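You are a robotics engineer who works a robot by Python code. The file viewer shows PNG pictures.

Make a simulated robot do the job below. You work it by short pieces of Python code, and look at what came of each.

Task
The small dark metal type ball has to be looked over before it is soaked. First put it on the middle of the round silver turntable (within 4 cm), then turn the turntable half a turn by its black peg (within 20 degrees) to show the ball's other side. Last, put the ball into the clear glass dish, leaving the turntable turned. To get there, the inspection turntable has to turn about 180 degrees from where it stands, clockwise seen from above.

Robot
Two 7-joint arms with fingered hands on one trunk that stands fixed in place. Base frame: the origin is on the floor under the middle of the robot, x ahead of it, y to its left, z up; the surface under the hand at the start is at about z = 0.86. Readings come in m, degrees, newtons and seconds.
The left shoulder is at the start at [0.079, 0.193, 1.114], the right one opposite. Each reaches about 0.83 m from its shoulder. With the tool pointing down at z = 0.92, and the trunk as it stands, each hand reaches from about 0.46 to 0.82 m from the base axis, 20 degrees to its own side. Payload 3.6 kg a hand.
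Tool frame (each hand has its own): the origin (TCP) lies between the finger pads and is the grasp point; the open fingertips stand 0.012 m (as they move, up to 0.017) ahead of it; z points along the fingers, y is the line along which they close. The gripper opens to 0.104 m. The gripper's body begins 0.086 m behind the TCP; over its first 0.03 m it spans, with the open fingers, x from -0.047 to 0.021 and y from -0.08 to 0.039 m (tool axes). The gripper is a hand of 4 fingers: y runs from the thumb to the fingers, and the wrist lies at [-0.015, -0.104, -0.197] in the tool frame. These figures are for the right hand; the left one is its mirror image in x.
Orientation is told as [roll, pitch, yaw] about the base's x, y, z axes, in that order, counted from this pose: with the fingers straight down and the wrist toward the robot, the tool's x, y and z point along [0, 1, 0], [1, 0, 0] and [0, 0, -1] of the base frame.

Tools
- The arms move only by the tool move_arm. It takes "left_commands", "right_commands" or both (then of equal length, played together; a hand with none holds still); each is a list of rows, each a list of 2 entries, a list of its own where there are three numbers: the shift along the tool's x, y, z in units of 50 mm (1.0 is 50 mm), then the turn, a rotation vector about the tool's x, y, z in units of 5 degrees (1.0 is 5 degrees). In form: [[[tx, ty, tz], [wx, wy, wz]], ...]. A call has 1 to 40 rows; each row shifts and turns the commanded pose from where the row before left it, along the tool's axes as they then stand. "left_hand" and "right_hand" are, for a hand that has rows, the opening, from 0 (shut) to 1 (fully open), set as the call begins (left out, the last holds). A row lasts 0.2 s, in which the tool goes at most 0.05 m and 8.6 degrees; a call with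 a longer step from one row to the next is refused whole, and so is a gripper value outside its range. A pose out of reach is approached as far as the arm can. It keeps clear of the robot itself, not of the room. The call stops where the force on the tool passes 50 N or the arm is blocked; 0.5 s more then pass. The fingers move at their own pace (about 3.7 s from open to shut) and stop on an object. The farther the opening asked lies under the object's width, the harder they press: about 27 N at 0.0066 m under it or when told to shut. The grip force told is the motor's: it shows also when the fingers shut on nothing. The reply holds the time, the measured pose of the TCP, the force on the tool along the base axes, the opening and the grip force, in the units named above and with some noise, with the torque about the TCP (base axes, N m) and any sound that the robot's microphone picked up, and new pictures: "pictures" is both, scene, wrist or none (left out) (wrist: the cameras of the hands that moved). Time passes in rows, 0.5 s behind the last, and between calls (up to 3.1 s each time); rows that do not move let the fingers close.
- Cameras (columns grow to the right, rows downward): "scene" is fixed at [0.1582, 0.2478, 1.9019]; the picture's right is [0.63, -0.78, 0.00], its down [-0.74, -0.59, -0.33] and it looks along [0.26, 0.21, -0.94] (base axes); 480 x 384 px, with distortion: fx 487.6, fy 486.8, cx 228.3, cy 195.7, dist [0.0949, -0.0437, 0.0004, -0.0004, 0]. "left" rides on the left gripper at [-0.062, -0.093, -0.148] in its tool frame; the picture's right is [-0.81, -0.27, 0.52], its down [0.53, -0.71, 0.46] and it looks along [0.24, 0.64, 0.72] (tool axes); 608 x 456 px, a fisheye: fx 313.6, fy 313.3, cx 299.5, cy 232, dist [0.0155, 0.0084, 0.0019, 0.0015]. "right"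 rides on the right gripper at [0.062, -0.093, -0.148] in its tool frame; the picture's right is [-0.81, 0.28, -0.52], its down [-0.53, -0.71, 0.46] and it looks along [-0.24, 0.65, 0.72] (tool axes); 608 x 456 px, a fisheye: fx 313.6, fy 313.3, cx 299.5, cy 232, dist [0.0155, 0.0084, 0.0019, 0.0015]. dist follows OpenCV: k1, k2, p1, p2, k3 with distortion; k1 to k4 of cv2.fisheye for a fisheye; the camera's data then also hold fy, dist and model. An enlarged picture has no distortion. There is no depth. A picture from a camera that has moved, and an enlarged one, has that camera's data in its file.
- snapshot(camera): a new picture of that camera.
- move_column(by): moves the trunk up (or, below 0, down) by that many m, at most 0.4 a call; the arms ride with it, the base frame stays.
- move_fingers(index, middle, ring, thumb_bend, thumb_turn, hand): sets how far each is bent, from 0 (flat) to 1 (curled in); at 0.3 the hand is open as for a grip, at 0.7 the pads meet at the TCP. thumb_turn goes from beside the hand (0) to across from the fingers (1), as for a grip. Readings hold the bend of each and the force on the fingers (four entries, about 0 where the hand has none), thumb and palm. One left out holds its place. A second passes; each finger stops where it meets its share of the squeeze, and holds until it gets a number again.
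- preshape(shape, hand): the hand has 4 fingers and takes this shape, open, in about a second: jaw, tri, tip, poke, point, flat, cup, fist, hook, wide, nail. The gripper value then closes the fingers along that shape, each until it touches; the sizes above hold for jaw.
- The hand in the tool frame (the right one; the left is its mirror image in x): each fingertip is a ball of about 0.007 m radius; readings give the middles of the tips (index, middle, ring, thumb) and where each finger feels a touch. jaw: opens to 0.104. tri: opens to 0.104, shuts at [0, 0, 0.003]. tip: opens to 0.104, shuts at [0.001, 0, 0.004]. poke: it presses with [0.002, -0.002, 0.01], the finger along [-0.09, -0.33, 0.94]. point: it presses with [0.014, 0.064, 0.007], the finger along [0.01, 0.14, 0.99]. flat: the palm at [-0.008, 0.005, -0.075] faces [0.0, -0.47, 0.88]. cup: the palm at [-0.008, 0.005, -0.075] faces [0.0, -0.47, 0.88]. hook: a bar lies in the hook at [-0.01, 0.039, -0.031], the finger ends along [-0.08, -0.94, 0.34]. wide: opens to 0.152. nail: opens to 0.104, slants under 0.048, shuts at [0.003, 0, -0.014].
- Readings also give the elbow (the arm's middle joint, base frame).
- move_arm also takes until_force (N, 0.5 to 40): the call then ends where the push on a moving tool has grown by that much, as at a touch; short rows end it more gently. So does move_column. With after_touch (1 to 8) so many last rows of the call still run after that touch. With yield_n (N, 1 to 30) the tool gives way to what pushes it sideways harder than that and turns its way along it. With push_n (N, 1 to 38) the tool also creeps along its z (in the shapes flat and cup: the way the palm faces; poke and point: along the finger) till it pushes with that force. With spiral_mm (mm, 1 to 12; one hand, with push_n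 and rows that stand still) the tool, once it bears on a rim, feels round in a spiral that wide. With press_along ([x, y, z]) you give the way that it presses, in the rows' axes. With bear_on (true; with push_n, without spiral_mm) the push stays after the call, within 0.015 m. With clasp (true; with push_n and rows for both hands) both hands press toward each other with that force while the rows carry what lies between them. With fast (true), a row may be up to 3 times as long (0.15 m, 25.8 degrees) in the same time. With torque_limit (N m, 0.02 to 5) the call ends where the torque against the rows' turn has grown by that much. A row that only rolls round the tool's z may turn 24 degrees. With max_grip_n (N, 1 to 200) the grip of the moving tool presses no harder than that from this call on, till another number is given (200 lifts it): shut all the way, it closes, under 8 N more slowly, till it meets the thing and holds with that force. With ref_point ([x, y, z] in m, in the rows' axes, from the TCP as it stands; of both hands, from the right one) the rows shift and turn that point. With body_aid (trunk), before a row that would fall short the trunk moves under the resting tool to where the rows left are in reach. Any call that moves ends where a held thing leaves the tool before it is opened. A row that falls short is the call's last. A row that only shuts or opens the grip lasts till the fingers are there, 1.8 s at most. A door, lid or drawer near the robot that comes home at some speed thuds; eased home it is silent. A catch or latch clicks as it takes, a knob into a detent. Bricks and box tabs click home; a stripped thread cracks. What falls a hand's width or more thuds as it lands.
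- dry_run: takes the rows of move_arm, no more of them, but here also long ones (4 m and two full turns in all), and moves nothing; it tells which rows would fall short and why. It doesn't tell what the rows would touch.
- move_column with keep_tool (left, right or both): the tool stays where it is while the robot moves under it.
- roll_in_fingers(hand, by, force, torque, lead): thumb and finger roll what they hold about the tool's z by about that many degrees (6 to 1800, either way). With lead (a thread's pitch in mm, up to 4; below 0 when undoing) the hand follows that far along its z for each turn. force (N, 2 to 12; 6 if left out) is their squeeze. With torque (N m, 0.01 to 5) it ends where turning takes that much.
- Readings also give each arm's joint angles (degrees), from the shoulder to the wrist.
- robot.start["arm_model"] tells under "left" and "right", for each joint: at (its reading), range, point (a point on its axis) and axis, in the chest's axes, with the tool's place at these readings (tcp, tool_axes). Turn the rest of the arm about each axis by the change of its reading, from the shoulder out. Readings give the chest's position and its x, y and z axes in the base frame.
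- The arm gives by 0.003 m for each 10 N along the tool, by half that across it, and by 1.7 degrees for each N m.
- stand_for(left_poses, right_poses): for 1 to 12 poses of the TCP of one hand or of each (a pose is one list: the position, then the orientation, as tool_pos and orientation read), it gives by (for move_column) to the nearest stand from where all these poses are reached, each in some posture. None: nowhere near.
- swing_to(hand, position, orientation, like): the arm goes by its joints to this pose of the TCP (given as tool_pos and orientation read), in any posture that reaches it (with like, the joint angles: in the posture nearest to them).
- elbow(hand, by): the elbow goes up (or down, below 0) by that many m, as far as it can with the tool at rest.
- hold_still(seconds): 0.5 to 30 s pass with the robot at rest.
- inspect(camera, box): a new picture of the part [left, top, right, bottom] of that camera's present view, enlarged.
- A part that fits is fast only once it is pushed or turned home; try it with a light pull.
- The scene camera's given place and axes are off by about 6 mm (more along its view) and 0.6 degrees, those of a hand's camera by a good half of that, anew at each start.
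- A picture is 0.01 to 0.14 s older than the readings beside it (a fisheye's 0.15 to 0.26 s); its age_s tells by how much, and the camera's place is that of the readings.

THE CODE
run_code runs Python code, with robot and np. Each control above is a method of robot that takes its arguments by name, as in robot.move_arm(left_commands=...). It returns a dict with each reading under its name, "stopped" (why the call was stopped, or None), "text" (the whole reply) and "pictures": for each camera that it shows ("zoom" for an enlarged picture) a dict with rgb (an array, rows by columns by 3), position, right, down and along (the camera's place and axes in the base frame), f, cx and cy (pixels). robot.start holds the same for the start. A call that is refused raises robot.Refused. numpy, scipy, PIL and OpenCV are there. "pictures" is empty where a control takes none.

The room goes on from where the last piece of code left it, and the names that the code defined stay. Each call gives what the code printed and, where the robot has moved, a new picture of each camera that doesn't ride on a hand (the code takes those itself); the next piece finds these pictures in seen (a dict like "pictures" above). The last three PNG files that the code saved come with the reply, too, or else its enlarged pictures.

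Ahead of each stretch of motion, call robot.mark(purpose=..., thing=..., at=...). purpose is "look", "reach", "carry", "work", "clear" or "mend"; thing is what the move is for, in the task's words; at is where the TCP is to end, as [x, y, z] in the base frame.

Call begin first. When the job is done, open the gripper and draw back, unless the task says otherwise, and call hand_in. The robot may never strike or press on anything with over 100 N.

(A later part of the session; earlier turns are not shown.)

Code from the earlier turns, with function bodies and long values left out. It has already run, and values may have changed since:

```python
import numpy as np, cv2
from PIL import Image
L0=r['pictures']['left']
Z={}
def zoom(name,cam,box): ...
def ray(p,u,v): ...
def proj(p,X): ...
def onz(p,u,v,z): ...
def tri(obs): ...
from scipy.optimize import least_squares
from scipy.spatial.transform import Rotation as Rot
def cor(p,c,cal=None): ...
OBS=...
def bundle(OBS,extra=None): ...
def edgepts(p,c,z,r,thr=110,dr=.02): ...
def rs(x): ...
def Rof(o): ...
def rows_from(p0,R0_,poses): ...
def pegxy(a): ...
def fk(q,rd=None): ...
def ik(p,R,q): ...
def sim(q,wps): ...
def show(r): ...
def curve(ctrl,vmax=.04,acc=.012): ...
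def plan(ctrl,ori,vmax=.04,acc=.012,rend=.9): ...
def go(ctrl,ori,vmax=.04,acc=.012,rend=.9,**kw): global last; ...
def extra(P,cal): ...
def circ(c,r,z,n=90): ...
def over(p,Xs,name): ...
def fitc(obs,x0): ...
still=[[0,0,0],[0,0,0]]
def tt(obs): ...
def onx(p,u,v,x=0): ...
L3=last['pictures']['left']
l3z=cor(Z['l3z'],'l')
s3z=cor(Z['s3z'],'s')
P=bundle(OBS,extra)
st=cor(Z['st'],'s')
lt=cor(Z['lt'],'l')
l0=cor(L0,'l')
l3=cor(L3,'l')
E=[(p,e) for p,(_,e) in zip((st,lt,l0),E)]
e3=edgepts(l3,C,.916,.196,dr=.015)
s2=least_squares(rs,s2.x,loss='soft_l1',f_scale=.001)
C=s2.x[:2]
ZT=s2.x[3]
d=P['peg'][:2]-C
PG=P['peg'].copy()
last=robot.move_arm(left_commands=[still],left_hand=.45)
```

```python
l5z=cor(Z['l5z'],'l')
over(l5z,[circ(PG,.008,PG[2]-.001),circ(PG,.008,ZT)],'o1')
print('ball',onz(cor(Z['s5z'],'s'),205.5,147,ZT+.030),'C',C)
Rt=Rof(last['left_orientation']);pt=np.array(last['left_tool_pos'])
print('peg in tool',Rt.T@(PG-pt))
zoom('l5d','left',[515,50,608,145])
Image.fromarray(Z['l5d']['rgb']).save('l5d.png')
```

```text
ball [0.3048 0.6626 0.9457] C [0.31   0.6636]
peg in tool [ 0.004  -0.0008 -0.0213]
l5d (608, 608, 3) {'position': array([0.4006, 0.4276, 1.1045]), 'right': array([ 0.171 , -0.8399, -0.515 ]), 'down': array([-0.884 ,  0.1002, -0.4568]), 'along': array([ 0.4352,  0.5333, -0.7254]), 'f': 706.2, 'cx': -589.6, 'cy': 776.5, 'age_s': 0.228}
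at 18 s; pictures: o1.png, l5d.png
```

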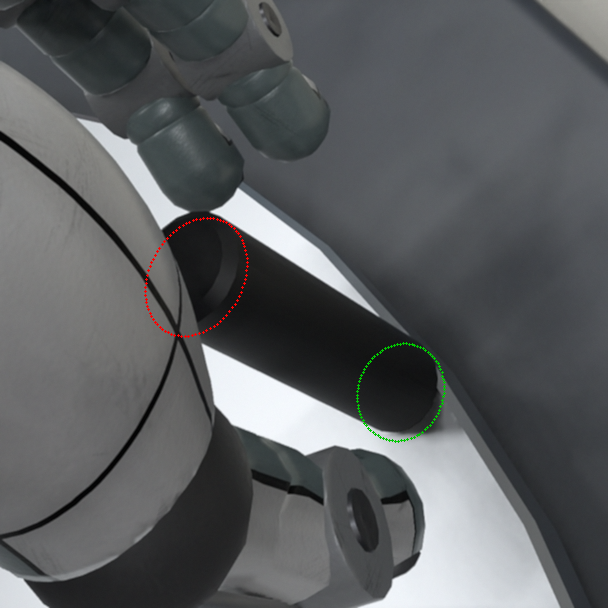

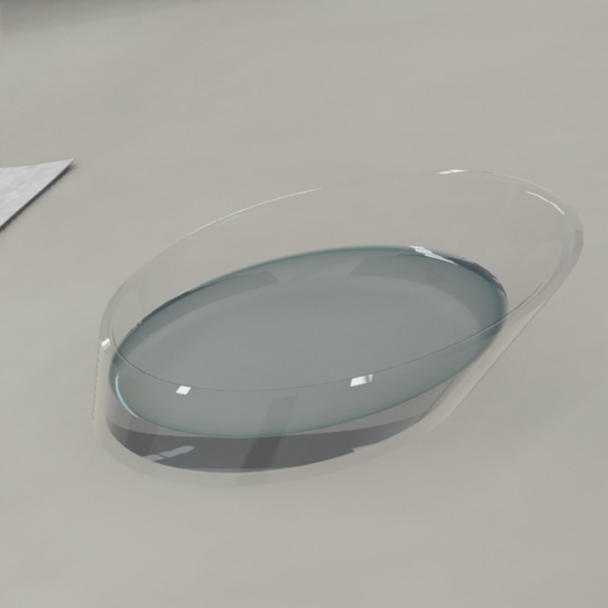

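```python
last=robot.move_arm(left_commands=[[[.0043/.05,0,0],[0,0,0]]]+[still]*6,left_hand=0,max_grip_n=8);show(last)
def arc(a1,ori,r1,z=.957,vmax=.025,acc=.008,**kw):
    global last
    p0=np.array(last['left_tool_pos']);Ra=Rof(last['left_orientation'])
    d=p0[:2]-C;r0=np.hypot(*d);a0=np.degrees(np.arctan2(d[1],d[0]))
    if a0>0:a0-=360
    L=np.radians(abs(a1-a0))*r0
    _,ss=curve([[0,0,0],[L,0,0]],vmax,acc);rv=Rot.from_matrix(Ra.T@Rof(ori)).as_rotvec()
    poses=[]
    for s in ss:
        a=np.radians(a0+(a1-a0)*s);r=r0+(r1-r0)*s
        poses.append(([C[0]+r*np.cos(a),C[1]+r*np.sin(a),p0[2]+(z-p0[2])*s],Ra@Rot.from_rotvec(rv*s).as_matrix()))
    last=robot.move_arm(left_commands=rows_from(p0,Ra,poses),**kw);show(last)
    d=np.array(last['left_tool_pos'][:2])-C;print('r',np.hypot(*d),'ang',np.degrees(np.arctan2(d[1],d[0])),'Fr',np.dot(last['left_ft_force'][:2],d)/np.hypot(*d))
ff=last['left_finger forces']
if last['left_grasp_force']>5 and ff[4]>3 and np.linalg.norm(last['left_ft_force'])<8:
    e=2*C-PG[:2]
    robot.mark(purpose='work',thing='turntable, by its black peg',at=[float(e[0]),float(e[1]),.957])
    arc(-105,[0,0,30],.193,pictures='wrist')
    zoom('l6z','left',[235,225,375,365])
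```

```text
stop None t 20.1
  left_tool_pos [0.4464, 0.5309, 0.9566]
  left_orientation [-0.2, 0.1, 30.2]
  left_ft_force [-0.9, -0.1, 0.6]
  left_torque [-0.03, 0.02, -0.02]
  left_opening 0.0098
  left_grasp_force 5.6
  left_bend [0.67, 0.69, 0.95, 0.64, 1.0]
  left_finger forces [1.5, 1.0, 0.1, 0.1, 2.8, 0.1]
  left_fingertips [[-0.0095, 0.011, 0.0043], [0.007, 0.0084, 0.0037], [0.0252, -0.0076, -0.0563], [0.0, -0.0148, 0.0027]]
  left_joint angles [-7.8, 79.2, 54.1, 107.0, 63.3, -76.5, 38.3]
  left_elbow [0.0696, 0.5048, 1.0783]
  ["left joints allow a turn about the tool's z of: [130.0, -160.0]"] [('left_touch', [[-0.0067, 0.0067, 0.0038], [0.0037, 0.0039, 0.0042], None, [-0.0013, -0.0096, 0.0033]])]
at 20 s; pictures: scene
```

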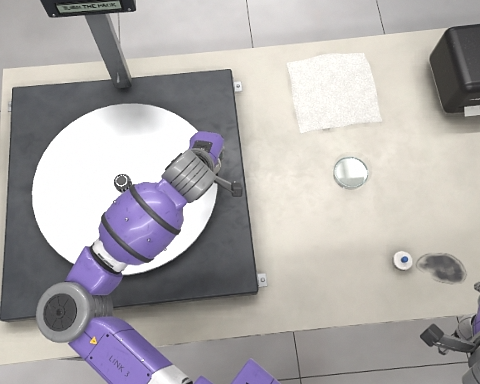

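```python
e=2*C-PG[:2]
robot.mark(purpose='work',thing='turntable, by its black peg',at=[float(e[0]),float(e[1]),.957])
arc(-105,[0,0,30],.192,acc=.006,pictures='wrist')
Image.fromarray(last['pictures']['left']['rgb']).save('l6.png')
zoom('l6z','left',[235,225,375,365])
```

```text
stop None t 22.8
  left_tool_pos [0.2621, 0.4789, 0.9585]
  left_orientation [-0.2, 0.0, 30.3]
  left_ft_force [2.0, 4.0, -0.1]
  left_torque [0.05, 0.02, -0.03]
  left_opening 0.0069
  left_grasp_force 8.5
  left_bend [0.66, 0.69, 1.0, 0.66, 1.0]
  left_finger forces [6.5, 5.4, 0.1, 0.0, 6.5, 0.0]
  left_fingertips [[-0.0095, 0.0112, 0.0037], [0.0082, 0.0087, 0.0039], [0.0251, -0.0039, -0.0655], [0.0008, -0.0125, 0.0031]]
  left_joint angles [-10.4, 44.9, 81.8, 139.4, 67.1, -100.1, 26.6]
  left_elbow [-0.0502, 0.4349, 0.9625]
  ["left joints allow a turn about the tool's z of: [150.0, -20.0]"] [('left_touch', [[-0.0075, 0.0071, 0.0045], [0.0043, 0.0053, 0.0048], None, [0.0003, -0.0069, 0.003]])]
r 0.19080322046235113 ang -104.53476719563467 Fr -4.3739169879669095
l6z (608, 608, 3) {'position': array([0.2134, 0.3794, 1.1065]), 'right': array([ 0.1714, -0.8397, -0.5153]), 'down': array([-0.883 ,  0.1011, -0.4583]), 'along': array([ 0.4369,  0.5336, -0.7241]), 'f': 1261.2, 'cx': 279.3, 'cy': 28.6, 'age_s': 0.232}
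at 23 s; pictures: scene, l6.png, l6z.png
```

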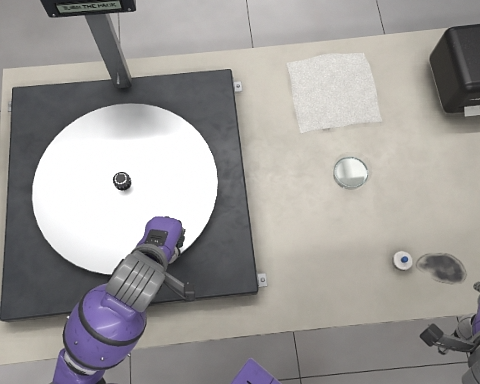

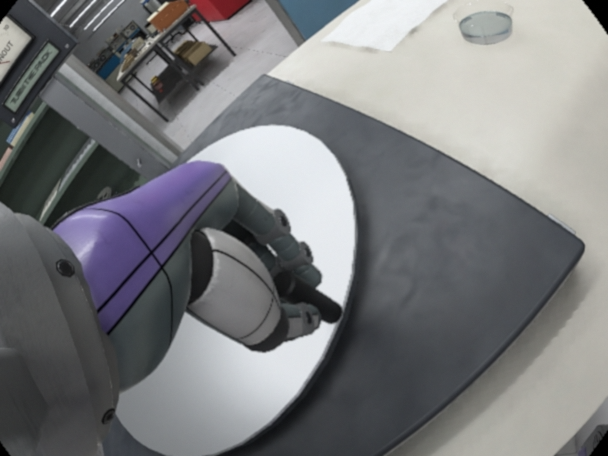

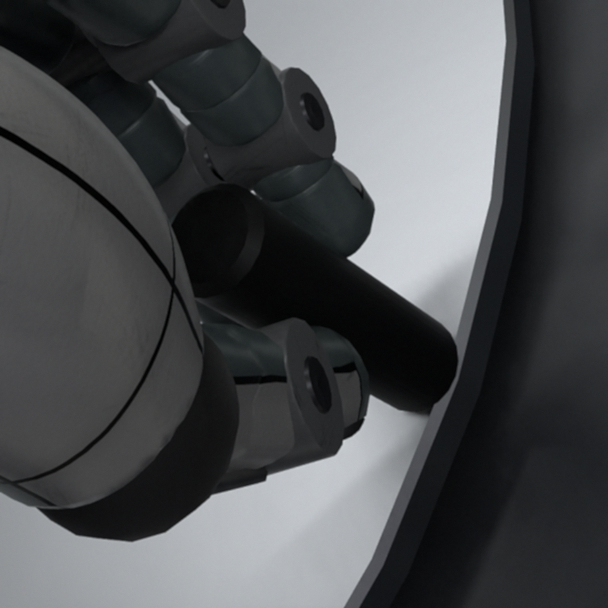

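```python
arc(-224.7,[0,0,30],.192,vmax=.026,acc=.005,pictures='wrist')
Image.fromarray(last['pictures']['left']['rgb']).save('l7.png')
zoom('l7z','left',[235,225,375,365])
zoom('s7z','scene',[100,165,150,205])
```

```text
stop None t 27.5
  left_tool_pos [0.1727, 0.7988, 0.9603]
  left_orientation [0.0, 0.0, 29.7]
  left_ft_force [-0.1, 0.0, -2.2]
  left_torque [0.0, -0.03, 0.02]
  left_opening 0.0091
  left_grasp_force 7.9
  left_bend [0.7, 0.68, 1.0, 0.65, 1.0]
  left_finger forces [1.9, 6.4, 0.1, 0.1, 7.3, 0.0]
  left_fingertips [[-0.0088, 0.0085, 0.0032], [0.0086, 0.01, 0.004], [0.0251, -0.0039, -0.0655], [0.0006, -0.013, 0.0031]]
  left_joint angles [-22.6, 68.4, 99.2, 50.0, 73.7, -82.8, -37.7]
  left_elbow [0.0038, 0.4933, 1.0666]
  ["left joints allow a turn about the tool's z of: [10.0, -130.0]"] [('left_touch', [[-0.0047, 0.0049, 0.0031], [0.0064, 0.006, 0.0043], None, [0.0014, -0.0082, 0.003]])]
r 0.19268425296703565 ang 135.43778276390074 Fr 0.07124889144811689
l7z (608, 608, 3) {'position': array([0.1236, 0.6991, 1.1061]), 'right': array([ 0.163 , -0.8398, -0.5178]), 'down': array([-0.8846,  0.1081, -0.4538]), 'along': array([ 0.4371,  0.532 , -0.7253]), 'f': 1261.2, 'cx': 279.3, 'cy': 28.6, 'age_s': 0.252}
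s7z (384, 480, 3) {'position': array([0.1582, 0.2478, 1.9019]), 'right': array([ 0.6256, -0.7802,  0.    ]), 'down': array([-0.7361, -0.5903, -0.3312]), 'along': array([ 0.2584,  0.2072, -0.9436]), 'f': 4686.7, 'cx': 1227.7, 'cy': 295.0, 'age_s': 0.105}
at 27 s; pictures: scene, l7.png, l7z.png, s7z.png
```

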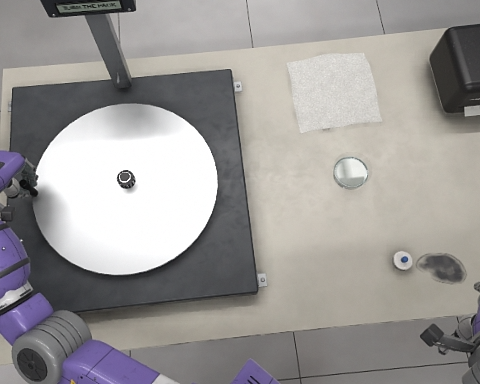

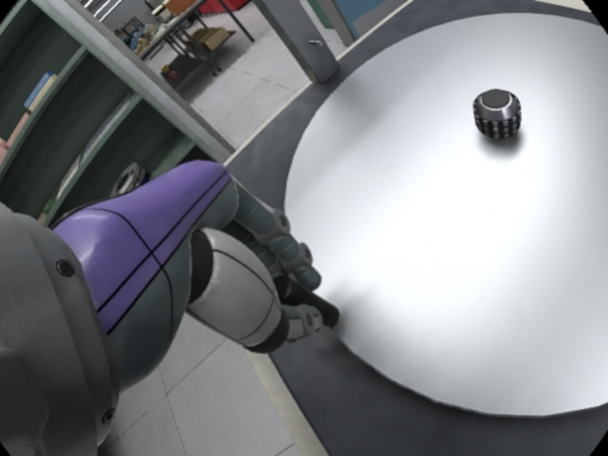

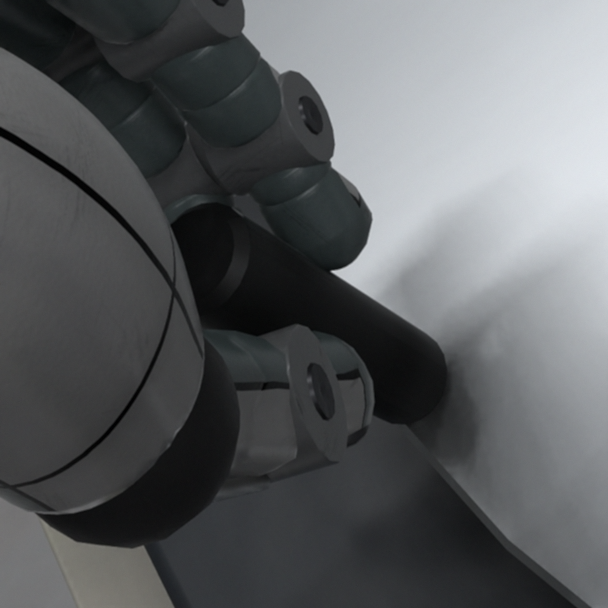

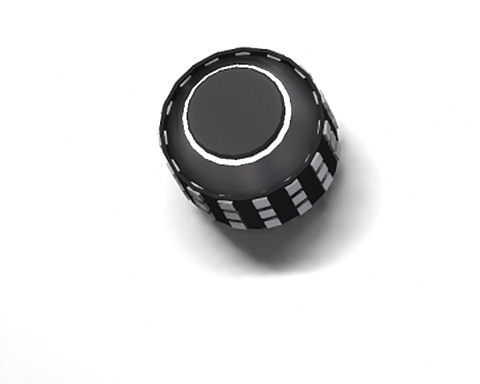

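```python
B2=onz(cor(Z['s7z'],'s'),236.5,110.5,ZT+.030);print('ball',B2)
zoom('l7b','left',[462,78,532,148])
RIM=[('l1d',[(61,365),(108,245),(200,159),(342,109),(440,123),(498,225),(78,428)]),
('l2d',[(59,375),(75,290),(116,238),(215,152),(332,91),(400,87),(460,104),(492,165)]),
('r2d',[(111,222),(135,174),(255,134),(400,163),(500,233),(541,310)]),
('l5d',[(100,340),(140,268),(255,205),(453,169),(540,187),(583,232)]),
('sb',[(320,32),(417,120)]),('lb',[(204,113),(74,235)])]
rim=fitc(RIM,[.656,.302,.043,.895])
INN=[('l1d',[(200,471),(300,448),(400,390),(470,295),(483,220)]),('l2d',[(150,450),(300,412),(400,330),(470,235),(479,190)]),('r2d',[(160,298),(250,357),(400,390),(490,372),(531,310)]),('l5d',[(112,335),(150,375),(250,391),(400,363),(500,320),(568,235)])]
inn=fitc(INN,rim)
LIQ=[('l1d',[(121,395),(368,186),(496,300),(245,512),(240,228),(400,456)]),('l2d',[(127,425),(400,178),(500,265),(235,502),(250,230),(400,428)]),('r2d',[(146,280),(270,207),(515,355),(390,433)]),('l5d',[(110,370),(380,246),(508,305),(240,438)])]
liq=fitc(LIQ,[.656,.302,.04,.875])
for n,o in (('l2d','o1'),('r2d','o2')):
    over(cor(Z[n],n[0]),[circ(rim,rim[2],rim[3]),circ(liq,liq[2],liq[3]),circ(inn,inn[2],inn[3]),circ(liq,liq[2]-.001,.860)],o)
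```

```text
ball [0.3155 0.6632 0.9457]
l7b (608, 608, 3) {'position': array([0.1236, 0.6991, 1.1061]), 'right': array([ 0.163 , -0.8398, -0.5178]), 'down': array([-0.8846,  0.1081, -0.4538]), 'along': array([ 0.4371,  0.532 , -0.7253]), 'f': 1469.6, 'cx': -855.1, 'cy': 1010.0, 'age_s': 0.252}
[0.6581 0.3028 0.0425 0.8937] 0.004894044634116225
[0.6594 0.3032 0.0412 0.8939] 0.002357729606344623
[0.6576 0.3025 0.0378 0.8762] 0.0038998610594163166
at 27 s; pictures: l7b.png, o1.png, o2.png
```

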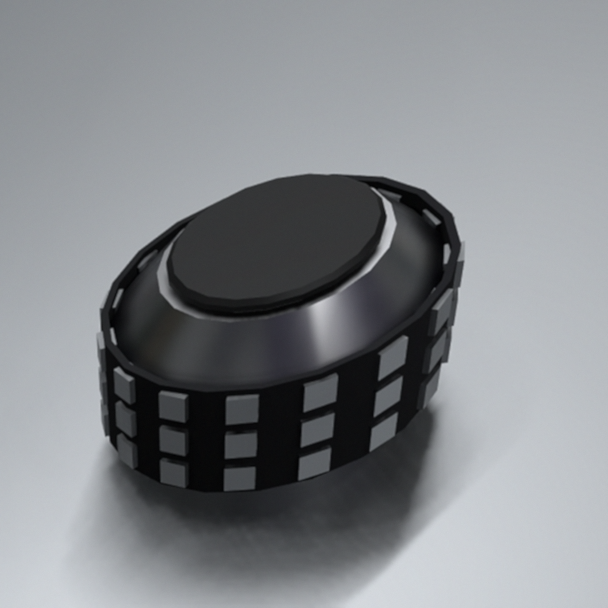

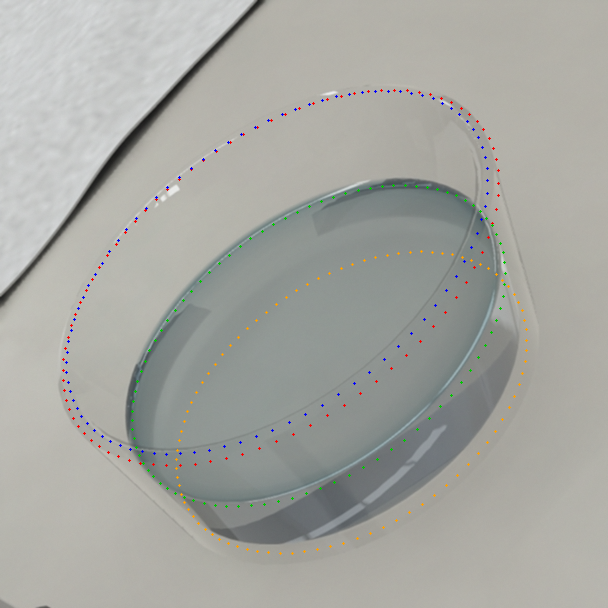

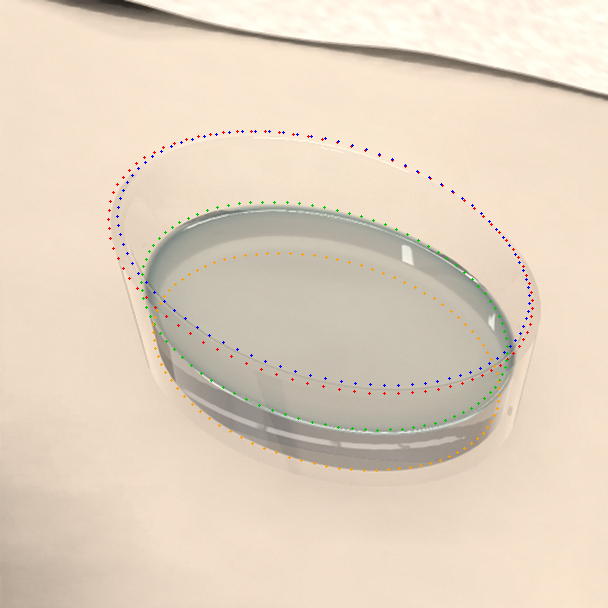

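```python
X,e=tri([(cor(Z['s7z'],'s'),236.5,110.5),(cor(Z['l7b'],'l'),277,236)]);print(X,e,onz(cor(Z['l7b'],'l'),277,236,.9457))
D=np.array([.658,.3028])
poses=[([B2[0],B2[1],1.0],Rof([0,0,25])),([B2[0],B2[1],.939],Rof([0,0,25])),([.45,.5,1.0],Rof([0,0,0])),([*D,.96],Rof([0,0,-30])),([*D,.884],Rof([0,0,-30]))]
print(robot.dry_run(left_commands=rows_from(last['left_tool_pos'],Rof(last['left_orientation']),poses))['text'])
robot.mark(purpose='clear',thing='black peg of the turntable',at=[float(v) for v in last['left_tool_pos']])
last=robot.move_arm(left_commands=[still],left_hand=.24);show(last)
robot.mark(purpose='reach',thing='type ball',at=[float(B2[0]),float(B2[1]),.939])
p=last['left_tool_pos']
ctrl=[[p[0],p[1],1.02],[p[0]+.02,p[1]-.02,1.035],[B2[0]-.02,B2[1]+.02,1.025],[B2[0],B2[1],1.0],[B2[0],B2[1],.9395]]
print(plan(ctrl,[0,0,25],.035,.008)[1])
if max(last['left_finger forces'])<.6:
    go(ctrl,[0,0,25],vmax=.035,acc=.008,left_hand=.53,pictures='wrist')
    zoom('l8z','left',[235,225,375,365])
    zoom('s8p','scene',[0,155,60,203])
```

```text
[0.3164 0.6649 0.945 ] [0.0015, 0.0015] [0.3171 0.6661 0.9457]
every row is in reach
left fingertips at the last pose, as now bent (base frame): [[0.662, 0.29, 0.877], [0.671, 0.305, 0.876], [0.668, 0.326, 0.946], [0.647, 0.311, 0.877]]
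stop None t 28.9
  left_tool_pos [0.1726, 0.7989, 0.9603]
  left_orientation [0.0, 0.0, 29.8]
  left_ft_force [1.5, 0.2, 0.3]
  left_torque [0.01, 0.02, -0.04]
  left_opening 0.0229
  left_grasp_force 0.1
  left_bend [0.6, 0.61, 0.96, 0.61, 1.0]
  left_finger forces [0.0, 0.0, 0.1, 0.0, 0.0, 0.0]
  left_fingertips [[-0.0085, 0.0185, 0.0031], [0.0083, 0.0199, 0.0036], [0.0251, -0.0067, -0.0569], [0.0001, -0.0213, 0.0038]]
  left_joint angles [-22.6, 68.4, 99.1, 50.1, 73.7, -82.7, -37.6]
  left_elbow [0.0038, 0.4933, 1.0666]
  ["left joints allow a turn about the tool's z of: [10.0, -130.0]"] []
[[0.1726 0.7989 0.9657]
 [0.173  0.7985 0.9789]
 [0.1751 0.7964 0.9997]
 [0.1858 0.786  1.0233]
 [0.2097 0.7633 1.0299]
 [0.2344 0.7401 1.0296]
 [0.2591 0.7169 1.0266]
 [0.2835 0.694  1.0204]
 [0.3049 0.6736 1.0049]
 [0.3132 0.6655 0.9789]
 [0.3151 0.6636 0.9581]
 [0.3154 0.6633 0.9449]
 [0.3155 0.6632 0.9395]]
stop None t 32.0
  left_tool_pos [0.3169, 0.6642, 0.9363]
  left_orientation [0.4, 0.1, 24.9]
  left_ft_force [-0.1, -0.1, 0.3]
  left_torque [0.0, 0.02, -0.01]
  left_opening 0.0526
  left_grasp_force 0.0
  left_bend [0.49, 0.49, 0.95, 0.5, 1.0]
  left_finger forces [0.0, 0.0, 0.0, 0.0, 0.0, 0.0]
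  left_fingertips [[-0.0092, 0.0334, 0.0037], [0.0084, 0.0334, 0.0041], [0.0251, -0.0067, -0.0569], [-0.0003, -0.0353, 0.0027]]
  left_joint angles [-24.9, 62.7, 79.3, 91.6, 75.9, -72.5, -2.0]
  left_elbow [-0.0173, 0.484, 1.0471]
  ["left joints allow a turn about the tool's z of: [80.0, -110.0]"] []
l8z (608, 608, 3) {'position': array([0.2589, 0.568 , 1.0829]), 'right': array([ 0.0887, -0.8484, -0.5217]), 'down': array([-0.8733,  0.1856, -0.4504]), 'along': array([ 0.4791,  0.4956, -0.7245]), 'f': 1261.2, 'cx': 279.3, 'cy': 28.6, 'age_s': 0.256}
s8p (384, 480, 3) {'position': array([0.1582, 0.2478, 1.9019]), 'right': array([ 0.6256, -0.7802,  0.    ]), 'down': array([-0.7361, -0.5903, -0.3312]), 'along': array([ 0.2584,  0.2072, -0.9436]), 'f': 3938.2, 'cx': 1816.9, 'cy': 325.9, 'age_s': 0.109}
at 32 s; pictures: scene, l8z.png, s8p.png
```

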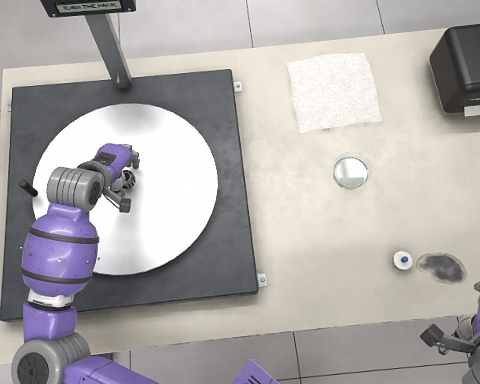

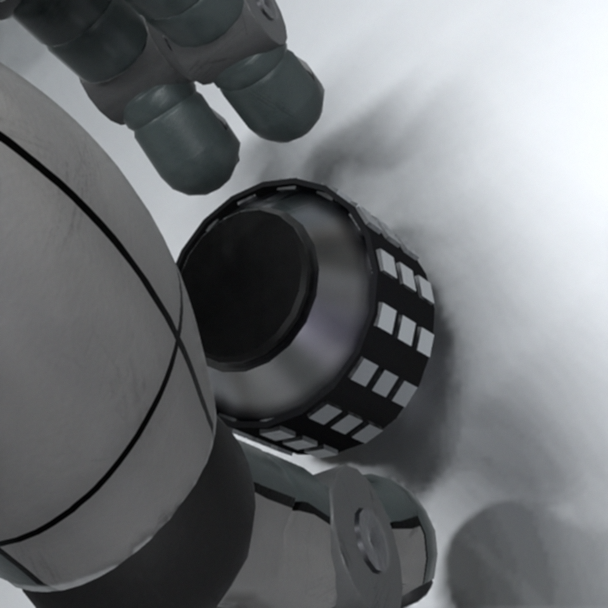

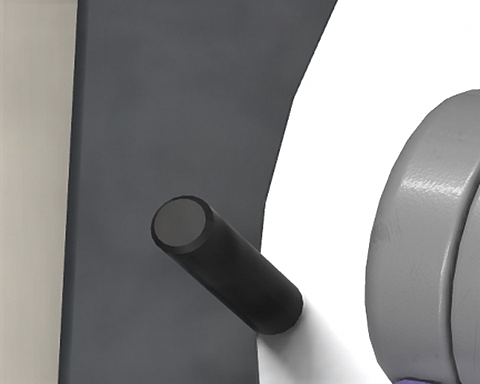

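```python
d=onz(cor(Z['s8p'],'s'),180,222,PG[2])[:2]-C;print('peg',np.hypot(*d),np.degrees(np.arctan2(d[1],d[0])))
last=robot.move_arm(left_commands=[[[0,0,-.0025/.05],[0,0,0]]]+[still]*6,left_hand=0,max_grip_n=8);show(last)
zoom('l9z','left',[235,225,375,365])
```

```text
peg 0.19291038233449528 135.7639538234805
stop None t 33.9
  left_tool_pos [0.3162, 0.6625, 0.9388]
  left_orientation [0.4, 0.1, 24.9]
  left_ft_force [-0.3, 0.1, 1.0]
  left_torque [0.0, 0.0, 0.02]
  left_opening 0.0292
  left_grasp_force 6.3
  left_bend [0.61, 0.59, 0.99, 0.57, 1.0]
  left_finger forces [2.2, 3.8, 0.1, 0.1, 5.9, 0.0]
  left_fingertips [[-0.0095, 0.0178, 0.0035], [0.0079, 0.0203, 0.004], [0.0247, -0.0069, -0.0625], [-0.0002, -0.0243, 0.0028]]
  left_joint angles [-24.8, 62.8, 79.6, 91.7, 75.9, -72.8, -1.9]
  left_elbow [-0.0106, 0.4832, 1.0469]
  ["left joints allow a turn about the tool's z of: [80.0, -110.0]"] [('left_touch', [[-0.0068, 0.0147, 0.0052], [0.0074, 0.016, 0.0042], None, [0.0009, -0.0185, 0.0036]])]
l9z (608, 608, 3) {'position': array([0.2584, 0.5664, 1.0863]), 'right': array([ 0.0908, -0.8481, -0.5221]), 'down': array([-0.873 ,  0.1845, -0.4516]), 'along': array([ 0.4792,  0.4968, -0.7236]), 'f': 1261.2, 'cx': 279.3, 'cy': 28.6, 'age_s': 0.257}
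at 34 s; pictures: scene, l9z.png
```

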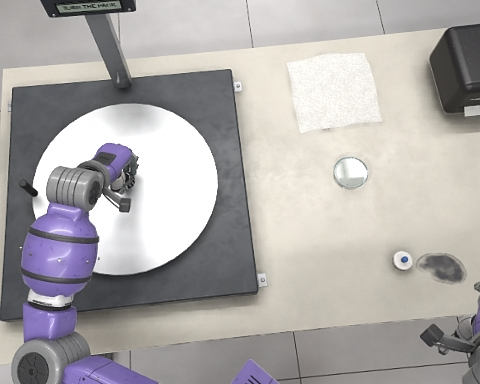

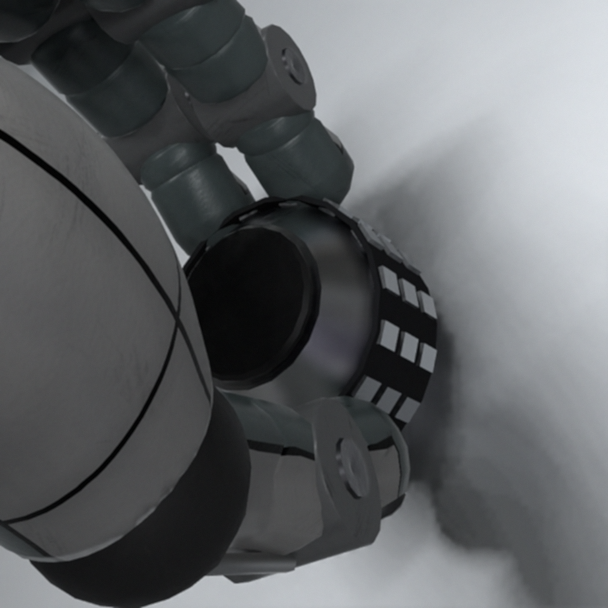

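```python
YD=-20
T=np.r_[D,0]+Rof([0,0,YD])@np.array([0,.003,0])
robot.mark(purpose='carry',thing='type ball, into the glass dish',at=[float(T[0]),float(T[1]),.8845])
p=last['left_tool_pos']
ctrl=[[p[0],p[1],.985],[.37,.60,1.005],[.60,.36,.99],[T[0],T[1],.97],[T[0],T[1],.925]]
go(ctrl,[0,0,YD],vmax=.04,acc=.008,pictures='wrist')
Image.fromarray(last['pictures']['left']['rgb']).save('l10.png')
zoom('l10z','left',[235,215,435,415])
zoom('r10z','right',[65,75,150,160])
```

```text
stop None t 38.1
  left_tool_pos [0.6616, 0.3009, 0.9266]
  left_orientation [-0.3, -0.4, -20.0]
  left_ft_force [0.0, 0.5, -0.8]
  left_torque [0.01, -0.04, -0.02]
  left_opening 0.0274
  left_grasp_force 8.1
  left_bend [0.62, 0.59, 1.0, 0.58, 1.0]
  left_finger forces [3.1, 4.6, 0.0, 0.0, 7.3, 0.1]
  left_fingertips [[-0.0095, 0.0178, 0.0035], [0.0096, 0.0214, 0.0044], [0.0244, -0.0039, -0.0668], [-0.0002, -0.0243, 0.0028]]
  left_joint angles [-46.0, 127.5, 71.6, 74.1, 100.1, -46.3, -0.4]
  left_elbow [0.2892, 0.4217, 1.1515]
  ["left joints allow a turn about the tool's z of: [50.0, -90.0]"] [('left_touch', [[-0.0061, 0.0141, 0.0038], [0.0084, 0.0162, 0.0037], None, [0.0009, -0.0187, 0.0036]])]
l10z (608, 608, 3) {'position': array([0.5525, 0.2761, 1.0733]), 'right': array([-0.5347, -0.6704, -0.5144]), 'down': array([-0.485 ,  0.742 , -0.4629]), 'along': array([ 0.692 ,  0.002 , -0.7219]), 'f': 798.6, 'cx': 189.6, 'cy': 45.9, 'age_s': 0.244}
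r10z (608, 608, 3) {'position': array([0.3594, 0.0763, 1.2488]), 'right': array([ 0.276 , -0.8091,  0.5189]), 'down': array([-0.7129, -0.5345, -0.454 ]), 'along': array([ 0.6446, -0.2446, -0.7243]), 'f': 1243.9, 'cx': 1259.1, 'cy': 882.6, 'age_s': 0.216}
at 38 s; pictures: scene, l10.png, l10z.png, r10z.png
```

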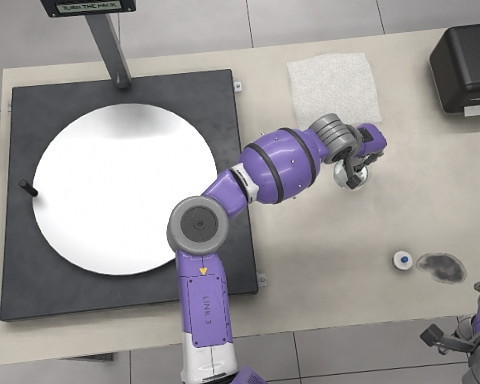

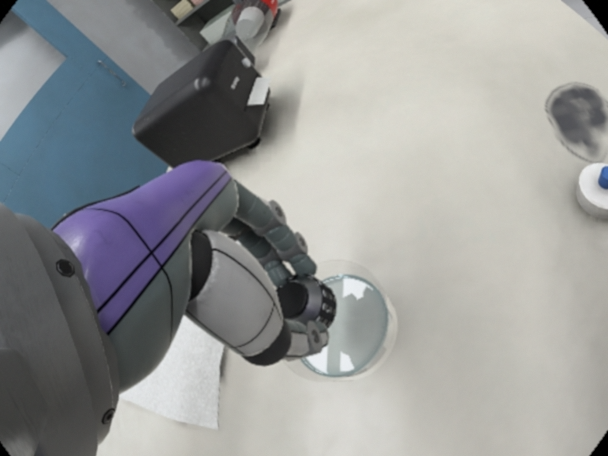

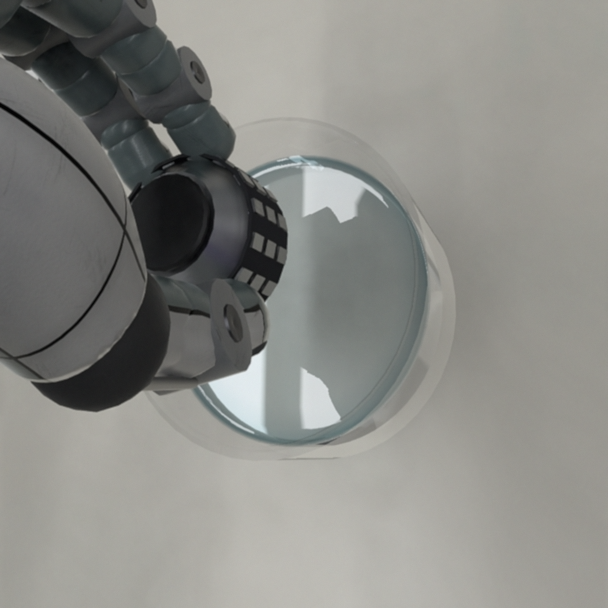

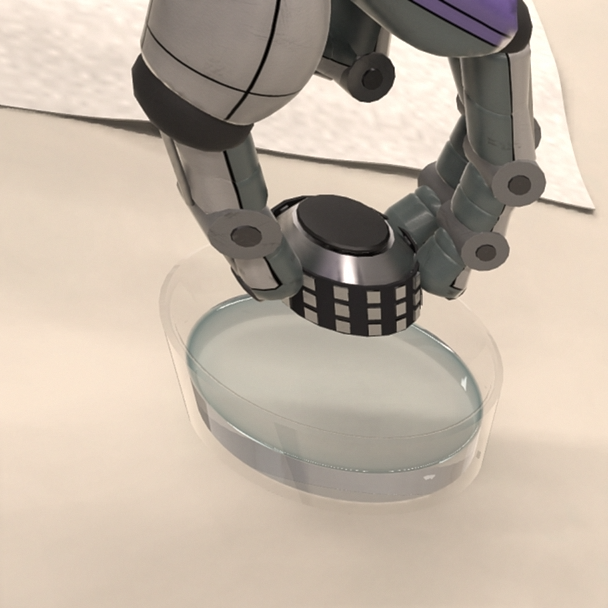

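```python
Rt=Rof(last['left_orientation']);pt=np.array(last['left_tool_pos'])
a=cor(Z['l10z'],'l');b=cor(Z['r10z'],'r')
print('thumb pin',tt([(a,232,322),(b,246,236)]))
print('index dip',tt([(a,197,71),(b,485,252)]))
print('ball top',tt([(a,169,223),(b,343,222)]))
RIM2=[('l10z',[(285,117),(350,133),(400,183),(270,459),(200,443),(160,410)]),RIM[2]]
rim2=fitc(RIM2,rim)
liq2=fitc([('l10z',[(305,155),(380,183),(427,285),(380,400),(290,446),(215,415)]),LIQ[2]],liq)
over(a,[circ(rim2,rim2[2],rim2[3]),circ(liq2,liq2[2],liq2[3])],'o1')
dz=pt[2]-.8845
over(b,[circ(rim2,rim2[2],rim2[3]),circ(rim2,.040,rim2[3]+dz)],'o2')
print('dish in tool',Rt.T@(np.r_[rim2[:2],pt[2]]-pt),Rt.T@(np.r_[liq2[:2],pt[2]]-pt))
```

```text
thumb pin (array([-0.0086, -0.0329, -0.0163]), [0.0002, 0.0002])
index dip (array([-0.0172,  0.0281, -0.0083]), [0.0003, 0.0003])
ball top (array([ 0.0024, -0.0015, -0.006 ]), [0.0008, 0.0008])
[0.6601 0.303  0.043  0.891 ] 0.0006743416213068482
[0.6604 0.3031 0.0384 0.8724] 0.0007686969573719726
dish in tool [ 0.0015 -0.0021 -0.    ] [ 0.0017 -0.0019 -0.    ]
at 38 s; pictures: o1.png, o2.png
```

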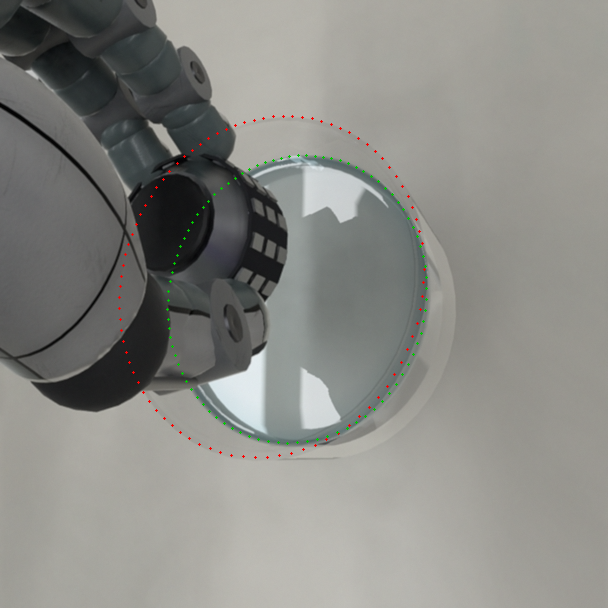

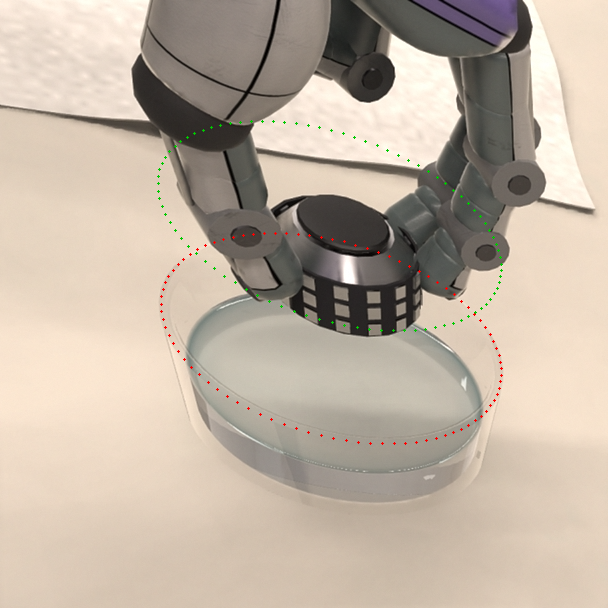

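```python
D=(rim2[:2]+liq2[:2])/2
T=np.r_[D,0]+Rof([0,0,YD])@np.array([0,.0007,0]);print(T)
robot.mark(purpose='carry',thing='type ball, into the glass dish',at=[float(T[0]),float(T[1]),.884])
go([[T[0],T[1],.912],[T[0],T[1],.896]],[0,0,YD],vmax=.008,acc=.005)
p=np.array(last['left_tool_pos']);Ra=Rof(last['left_orientation'])
err=T[:2]-p[:2];print('err',err)
if np.linalg.norm(err)<.003 and np.linalg.norm(last['left_ft_force'])<2.2:
    zs=np.r_[p[2]-.002*np.arange(1,4),p[2]-.006-.001*np.arange(1,12)]
    poses=[([*(p[:2]+err*min(1,(i+1)/3)),z],Ra) for i,z in enumerate(zs)]
    last=robot.move_arm(left_commands=rows_from(p,Ra,poses),until_force=1.8);show(last)
zoom('l11z','left',[205,205,415,415])
zoom('r11z','right',[70,95,140,160])
```

```text
[0.6609 0.3029 0.    ]
stop None t 39.4
  left_tool_pos [0.6596, 0.3033, 0.8969]
  left_orientation [-0.1, 0.1, -20.1]
  left_ft_force [-0.3, 0.2, 1.4]
  left_torque [0.02, -0.07, -0.01]
  left_opening 0.0282
  left_grasp_force 8.1
  left_bend [0.62, 0.59, 1.0, 0.57, 1.0]
  left_finger forces [3.0, 6.3, 0.0, 0.0, 7.4, 0.1]
  left_fingertips [[-0.0095, 0.0178, 0.0035], [0.0096, 0.0214, 0.0044], [0.0244, -0.0039, -0.0668], [-0.0002, -0.0243, 0.0028]]
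  left_joint angles [-48.7, 127.6, 70.2, 74.1, 99.4, -42.9, -0.4]
  left_elbow [0.2909, 0.4232, 1.1385]
  ["left joints allow a turn about the tool's z of: [50.0, -90.0]"] [('left_touch', [[-0.0054, 0.0142, 0.0037], [0.0082, 0.0163, 0.0047], None, [0.0011, -0.0186, 0.0044]])]
err [ 0.0013 -0.0004]
stop stopped in row 2 (left hand): the force on the tool changed by as much as was asked; the commanded pose now lies on the row's line, as far along as the tool got t 40.3
  left_tool_pos [0.6596, 0.3033, 0.897]
  left_orientation [0.2, 0.2, -20.1]
  left_ft_force [0.3, 1.0, 1.4]
  left_torque [-0.02, -0.01, 0.01]
  left_opening 0.0286
  left_grasp_force 8.1
  left_bend [0.62, 0.59, 1.0, 0.57, 1.0]
  left_finger forces [3.1, 5.8, 0.0, 0.0, 7.5, 0.0]
  left_fingertips [[-0.0095, 0.0178, 0.0035], [0.0096, 0.0214, 0.0044], [0.0244, -0.0039, -0.0668], [-0.0002, -0.0243, 0.0028]]
  left_joint angles [-48.5, 127.8, 69.9, 74.1, 99.1, -43.0, -0.1]
  left_elbow [0.291, 0.4231, 1.1425]
  ["left joints allow a turn about the tool's z of: [50.0, -90.0]", "stopped in row 2 (left hand): the force on the tool changed by as much as was asked; the commanded pose now lies on the row's line, as far along as the tool got"] [('left_touch', [[-0.0056, 0.0139, 0.0047], [0.0079, 0.0154, 0.004], None, [0.0008, -0.0192, 0.0037]])]
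l11z (608, 608, 3) {'position': array([0.5517, 0.2762, 1.0454]), 'right': array([-0.5381, -0.6635, -0.5198]), 'down': array([-0.4868,  0.7481, -0.4509]), 'along': array([ 0.6881,  0.0104, -0.7256]), 'f': 775.0, 'cx': 270.9, 'cy': 71.5, 'age_s': 0.246}
r11z (608, 608, 3) {'position': array([0.3592, 0.0762, 1.2489]), 'right': array([ 0.2759, -0.8092,  0.5188]), 'down': array([-0.7128, -0.5343, -0.4543]), 'along': array([ 0.6448, -0.2445, -0.7242]), 'f': 1555.3, 'cx': 1486.1, 'cy': 946.2, 'age_s': 0.218}
at 40 s; pictures: scene, l11z.png, r11z.png
```

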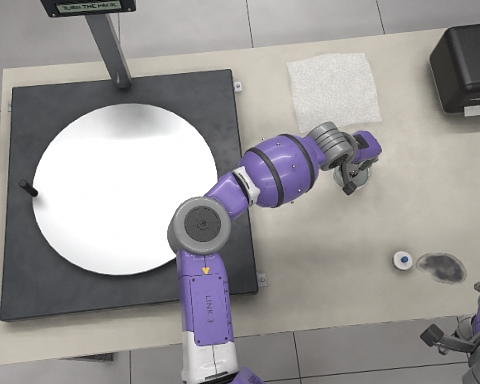

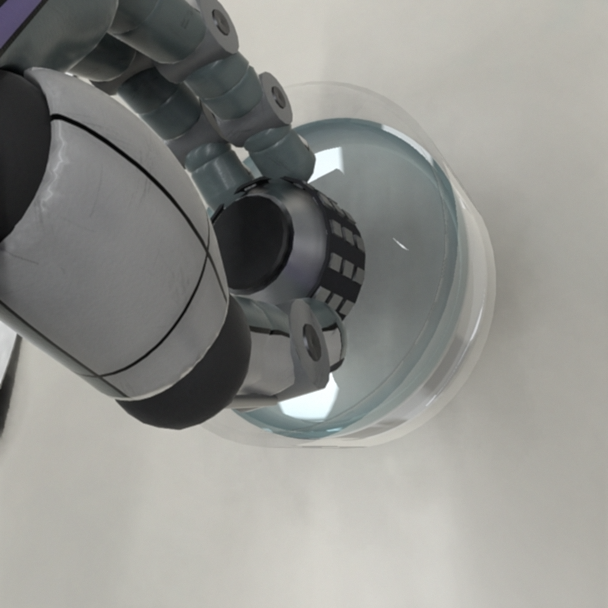

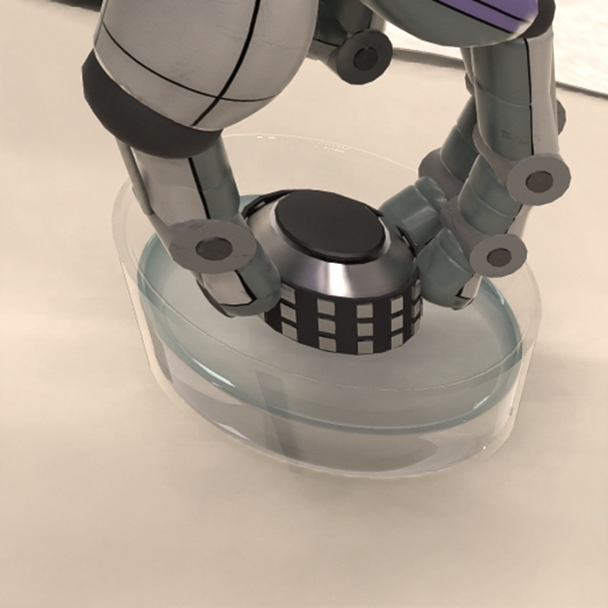

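```python
zoom('r12z','right',[82,105,130,153])
zoom('l12z','left',[290,250,400,360])
b=cor(Z['r11z'],'r')
Rt=Rof(last['left_orientation']);pt=np.array(last['left_tool_pos'])
X,e=tri([(cor(Z['l11z'],'l'),249,243),(b,330,222)]);print(X,e,Rt.T@(X-pt))
over(b,[circ(rim2,rim2[2],rim2[3]),circ(liq2,liq2[2],liq2[3]),circ(X,.018,X[2]-.007),circ(X,.018,X[2]-.022)],'o2')
```

```text
r12z (608, 608, 3) {'position': array([0.3592, 0.0762, 1.2489]), 'right': array([ 0.2759, -0.8092,  0.5188]), 'down': array([-0.7128, -0.5343, -0.4543]), 'along': array([ 0.6448, -0.2445, -0.7242]), 'f': 2268.1, 'cx': 1988.5, 'cy': 1206.7, 'age_s': 0.218}
l12z (608, 608, 3) {'position': array([0.5517, 0.2762, 1.0454]), 'right': array([-0.5381, -0.6635, -0.5198]), 'down': array([-0.4868,  0.7481, -0.4509]), 'along': array([ 0.6881,  0.0104, -0.7256]), 'f': 1560.7, 'cx': 55.2, 'cy': -90.1, 'age_s': 0.246}
[0.6623 0.307  0.8999] [0.0, 0.0] [ 0.0044  0.0013 -0.0029]
at 40 s; pictures: r12z.png, l12z.png, o2.png
```

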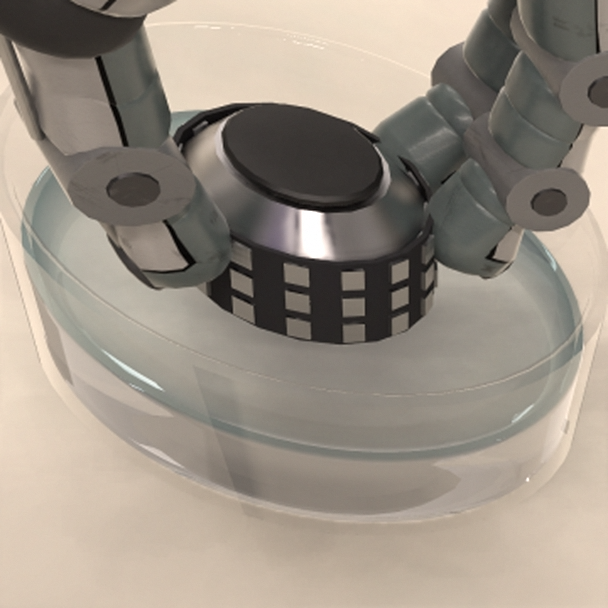

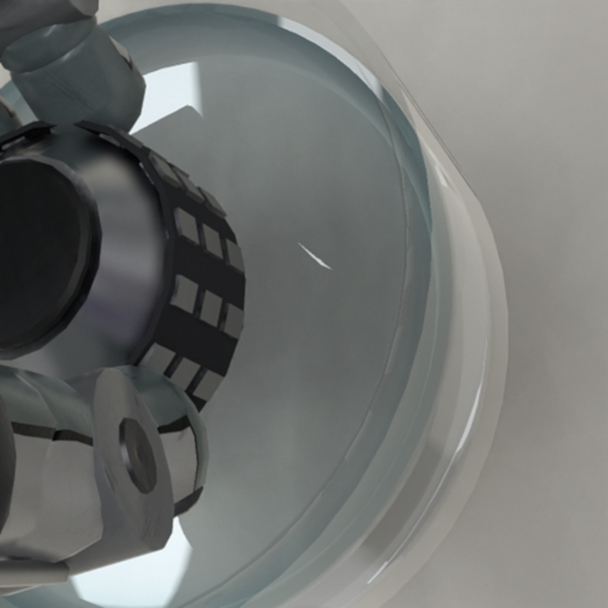

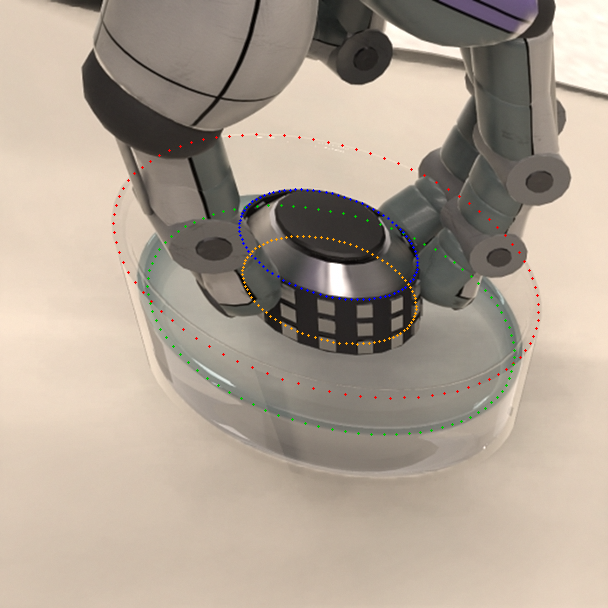

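```python
last=robot.hold_still(seconds=1.0);show(last);print(last['text'])
zoom('r13z','right',[70,95,140,160])
zoom('l13z','left',[205,205,415,415])
zoom('s13z','scene',[325,150,381,195])
```

```text
stop None t 41.3
  left_tool_pos [0.6608, 0.3036, 0.8975]
  left_orientation [0.2, 0.1, -20.1]
  left_ft_force [-0.6, -0.7, 1.3]
  left_torque [-0.02, -0.11, 0.0]
  left_opening 0.0286
  left_grasp_force 7.4
  left_bend [0.62, 0.59, 1.0, 0.57, 1.0]
  left_finger forces [3.1, 7.1, 0.0, 0.1, 7.6, 0.0]
  left_fingertips [[-0.0095, 0.0178, 0.0035], [0.0096, 0.0214, 0.0044], [0.0244, -0.0039, -0.0668], [-0.0002, -0.0243, 0.0028]]
  left_joint angles [-48.5, 127.6, 69.9, 74.3, 99.0, -43.0, -0.1]
  left_elbow [0.2904, 0.4241, 1.1408]
  [] [('left_touch', [[-0.0051, 0.014, 0.004], [0.008, 0.0155, 0.0039], None, [0.0011, -0.0193, 0.003]])]
clock: 41.3
left_tool_pos: [0.6608, 0.3036, 0.8975]
left_orientation: [0.2, 0.1, -20.1]
left_ft_force: [-0.6, -0.7, 1.3]
left_mean force: [0.05, -0.07, 1.31]
left_torque: [-0.02, -0.11, 0.0]
left_opening: 0.0286
left_grasp_force: 7.4
left_shape: tri
left_bend: [0.62, 0.59, 1.0, 0.57, 1.0]
left_finger forces: [3.1, 7.1, 0.0, 0.1, 7.6, 0.0]
left_fingertips: [[-0.0095, 0.0178, 0.0035], [0.0096, 0.0214, 0.0044], [0.0244, -0.0039, -0.0668], [-0.0002, -0.0243, 0.0028]]
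left_touch: [[-0.0051, 0.014, 0.004], [0.008, 0.0155, 0.0039], -, [0.0011, -0.0193, 0.003]]
left_joint angles: [-48.5, 127.6, 69.9, 74.3, 99.0, -43.0, -0.1]
left_elbow: [0.2904, 0.4241, 1.1408]
right_tool_pos: [0.453, 0.0144, 1.1004]
right_orientation: [0.0, -0.2, 0.0]
right_ft_force: [-0.6, 1.0, 0.2]
right_mean force: [-0.03, -0.37, -0.12]
right_torque: [0.05, -0.04, -0.03]
right_opening: 0.1036
right_grasp_force: 0.0
right_shape: jaw
right_bend: [0.3, 0.3, 0.3, 0.3, 0.97]
right_finger forces: [0.0, 0.0, 0.0, 0.0, 0.0, 0.1]
right_fingertips: [[0.0062, 0.0578, 0.0026], [-0.0108, 0.0584, 0.0035], [-0.0275, 0.0585, 0.0], [-0.0005, -0.0587, 0.0021]]
right_joint angles: [140.5, 21.1, -73.3, 113.6, -102.2, 105.5, -91.7]
right_elbow: [0.3597, -0.2788, 1.2178]
trunk travel left (down, up): [-0.347, 0.189]
chest position: [0.0613, 0.0006, 1.1257]
chest axes: [[0.8501, 0.0001, -0.5267], [0.0, 1.0, 0.0001], [0.5267, -0.0001, 0.8501]]
r13z (608, 608, 3) {'position': array([0.3592, 0.0761, 1.249 ]), 'right': array([ 0.2758, -0.8092,  0.5188]), 'down': array([-0.7127, -0.5343, -0.4545]), 'along': array([ 0.6449, -0.2444, -0.7241]), 'f': 1555.3, 'cx': 1486.1, 'cy': 946.2, 'age_s': 0.219}
l13z (608, 608, 3) {'position': array([0.5518, 0.2774, 1.0441]), 'right': array([-0.5363, -0.664 , -0.5211]), 'down': array([-0.4877,  0.7476, -0.4508]), 'along': array([ 0.6889,  0.0124, -0.7248]), 'f': 775.0, 'cx': 270.9, 'cy': 71.5, 'age_s': 0.247}
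s13z (384, 480, 3) {'position': array([0.1582, 0.2478, 1.9019]), 'right': array([ 0.6256, -0.7802,  0.    ]), 'down': array([-0.7361, -0.5903, -0.3312]), 'along': array([ 0.2584,  0.2072, -0.9436]), 'f': 4177.4, 'cx': -821.6, 'cy': 390.3, 'age_s': 0.1}
at 41 s; pictures: scene, r13z.png, l13z.png, s13z.png
```

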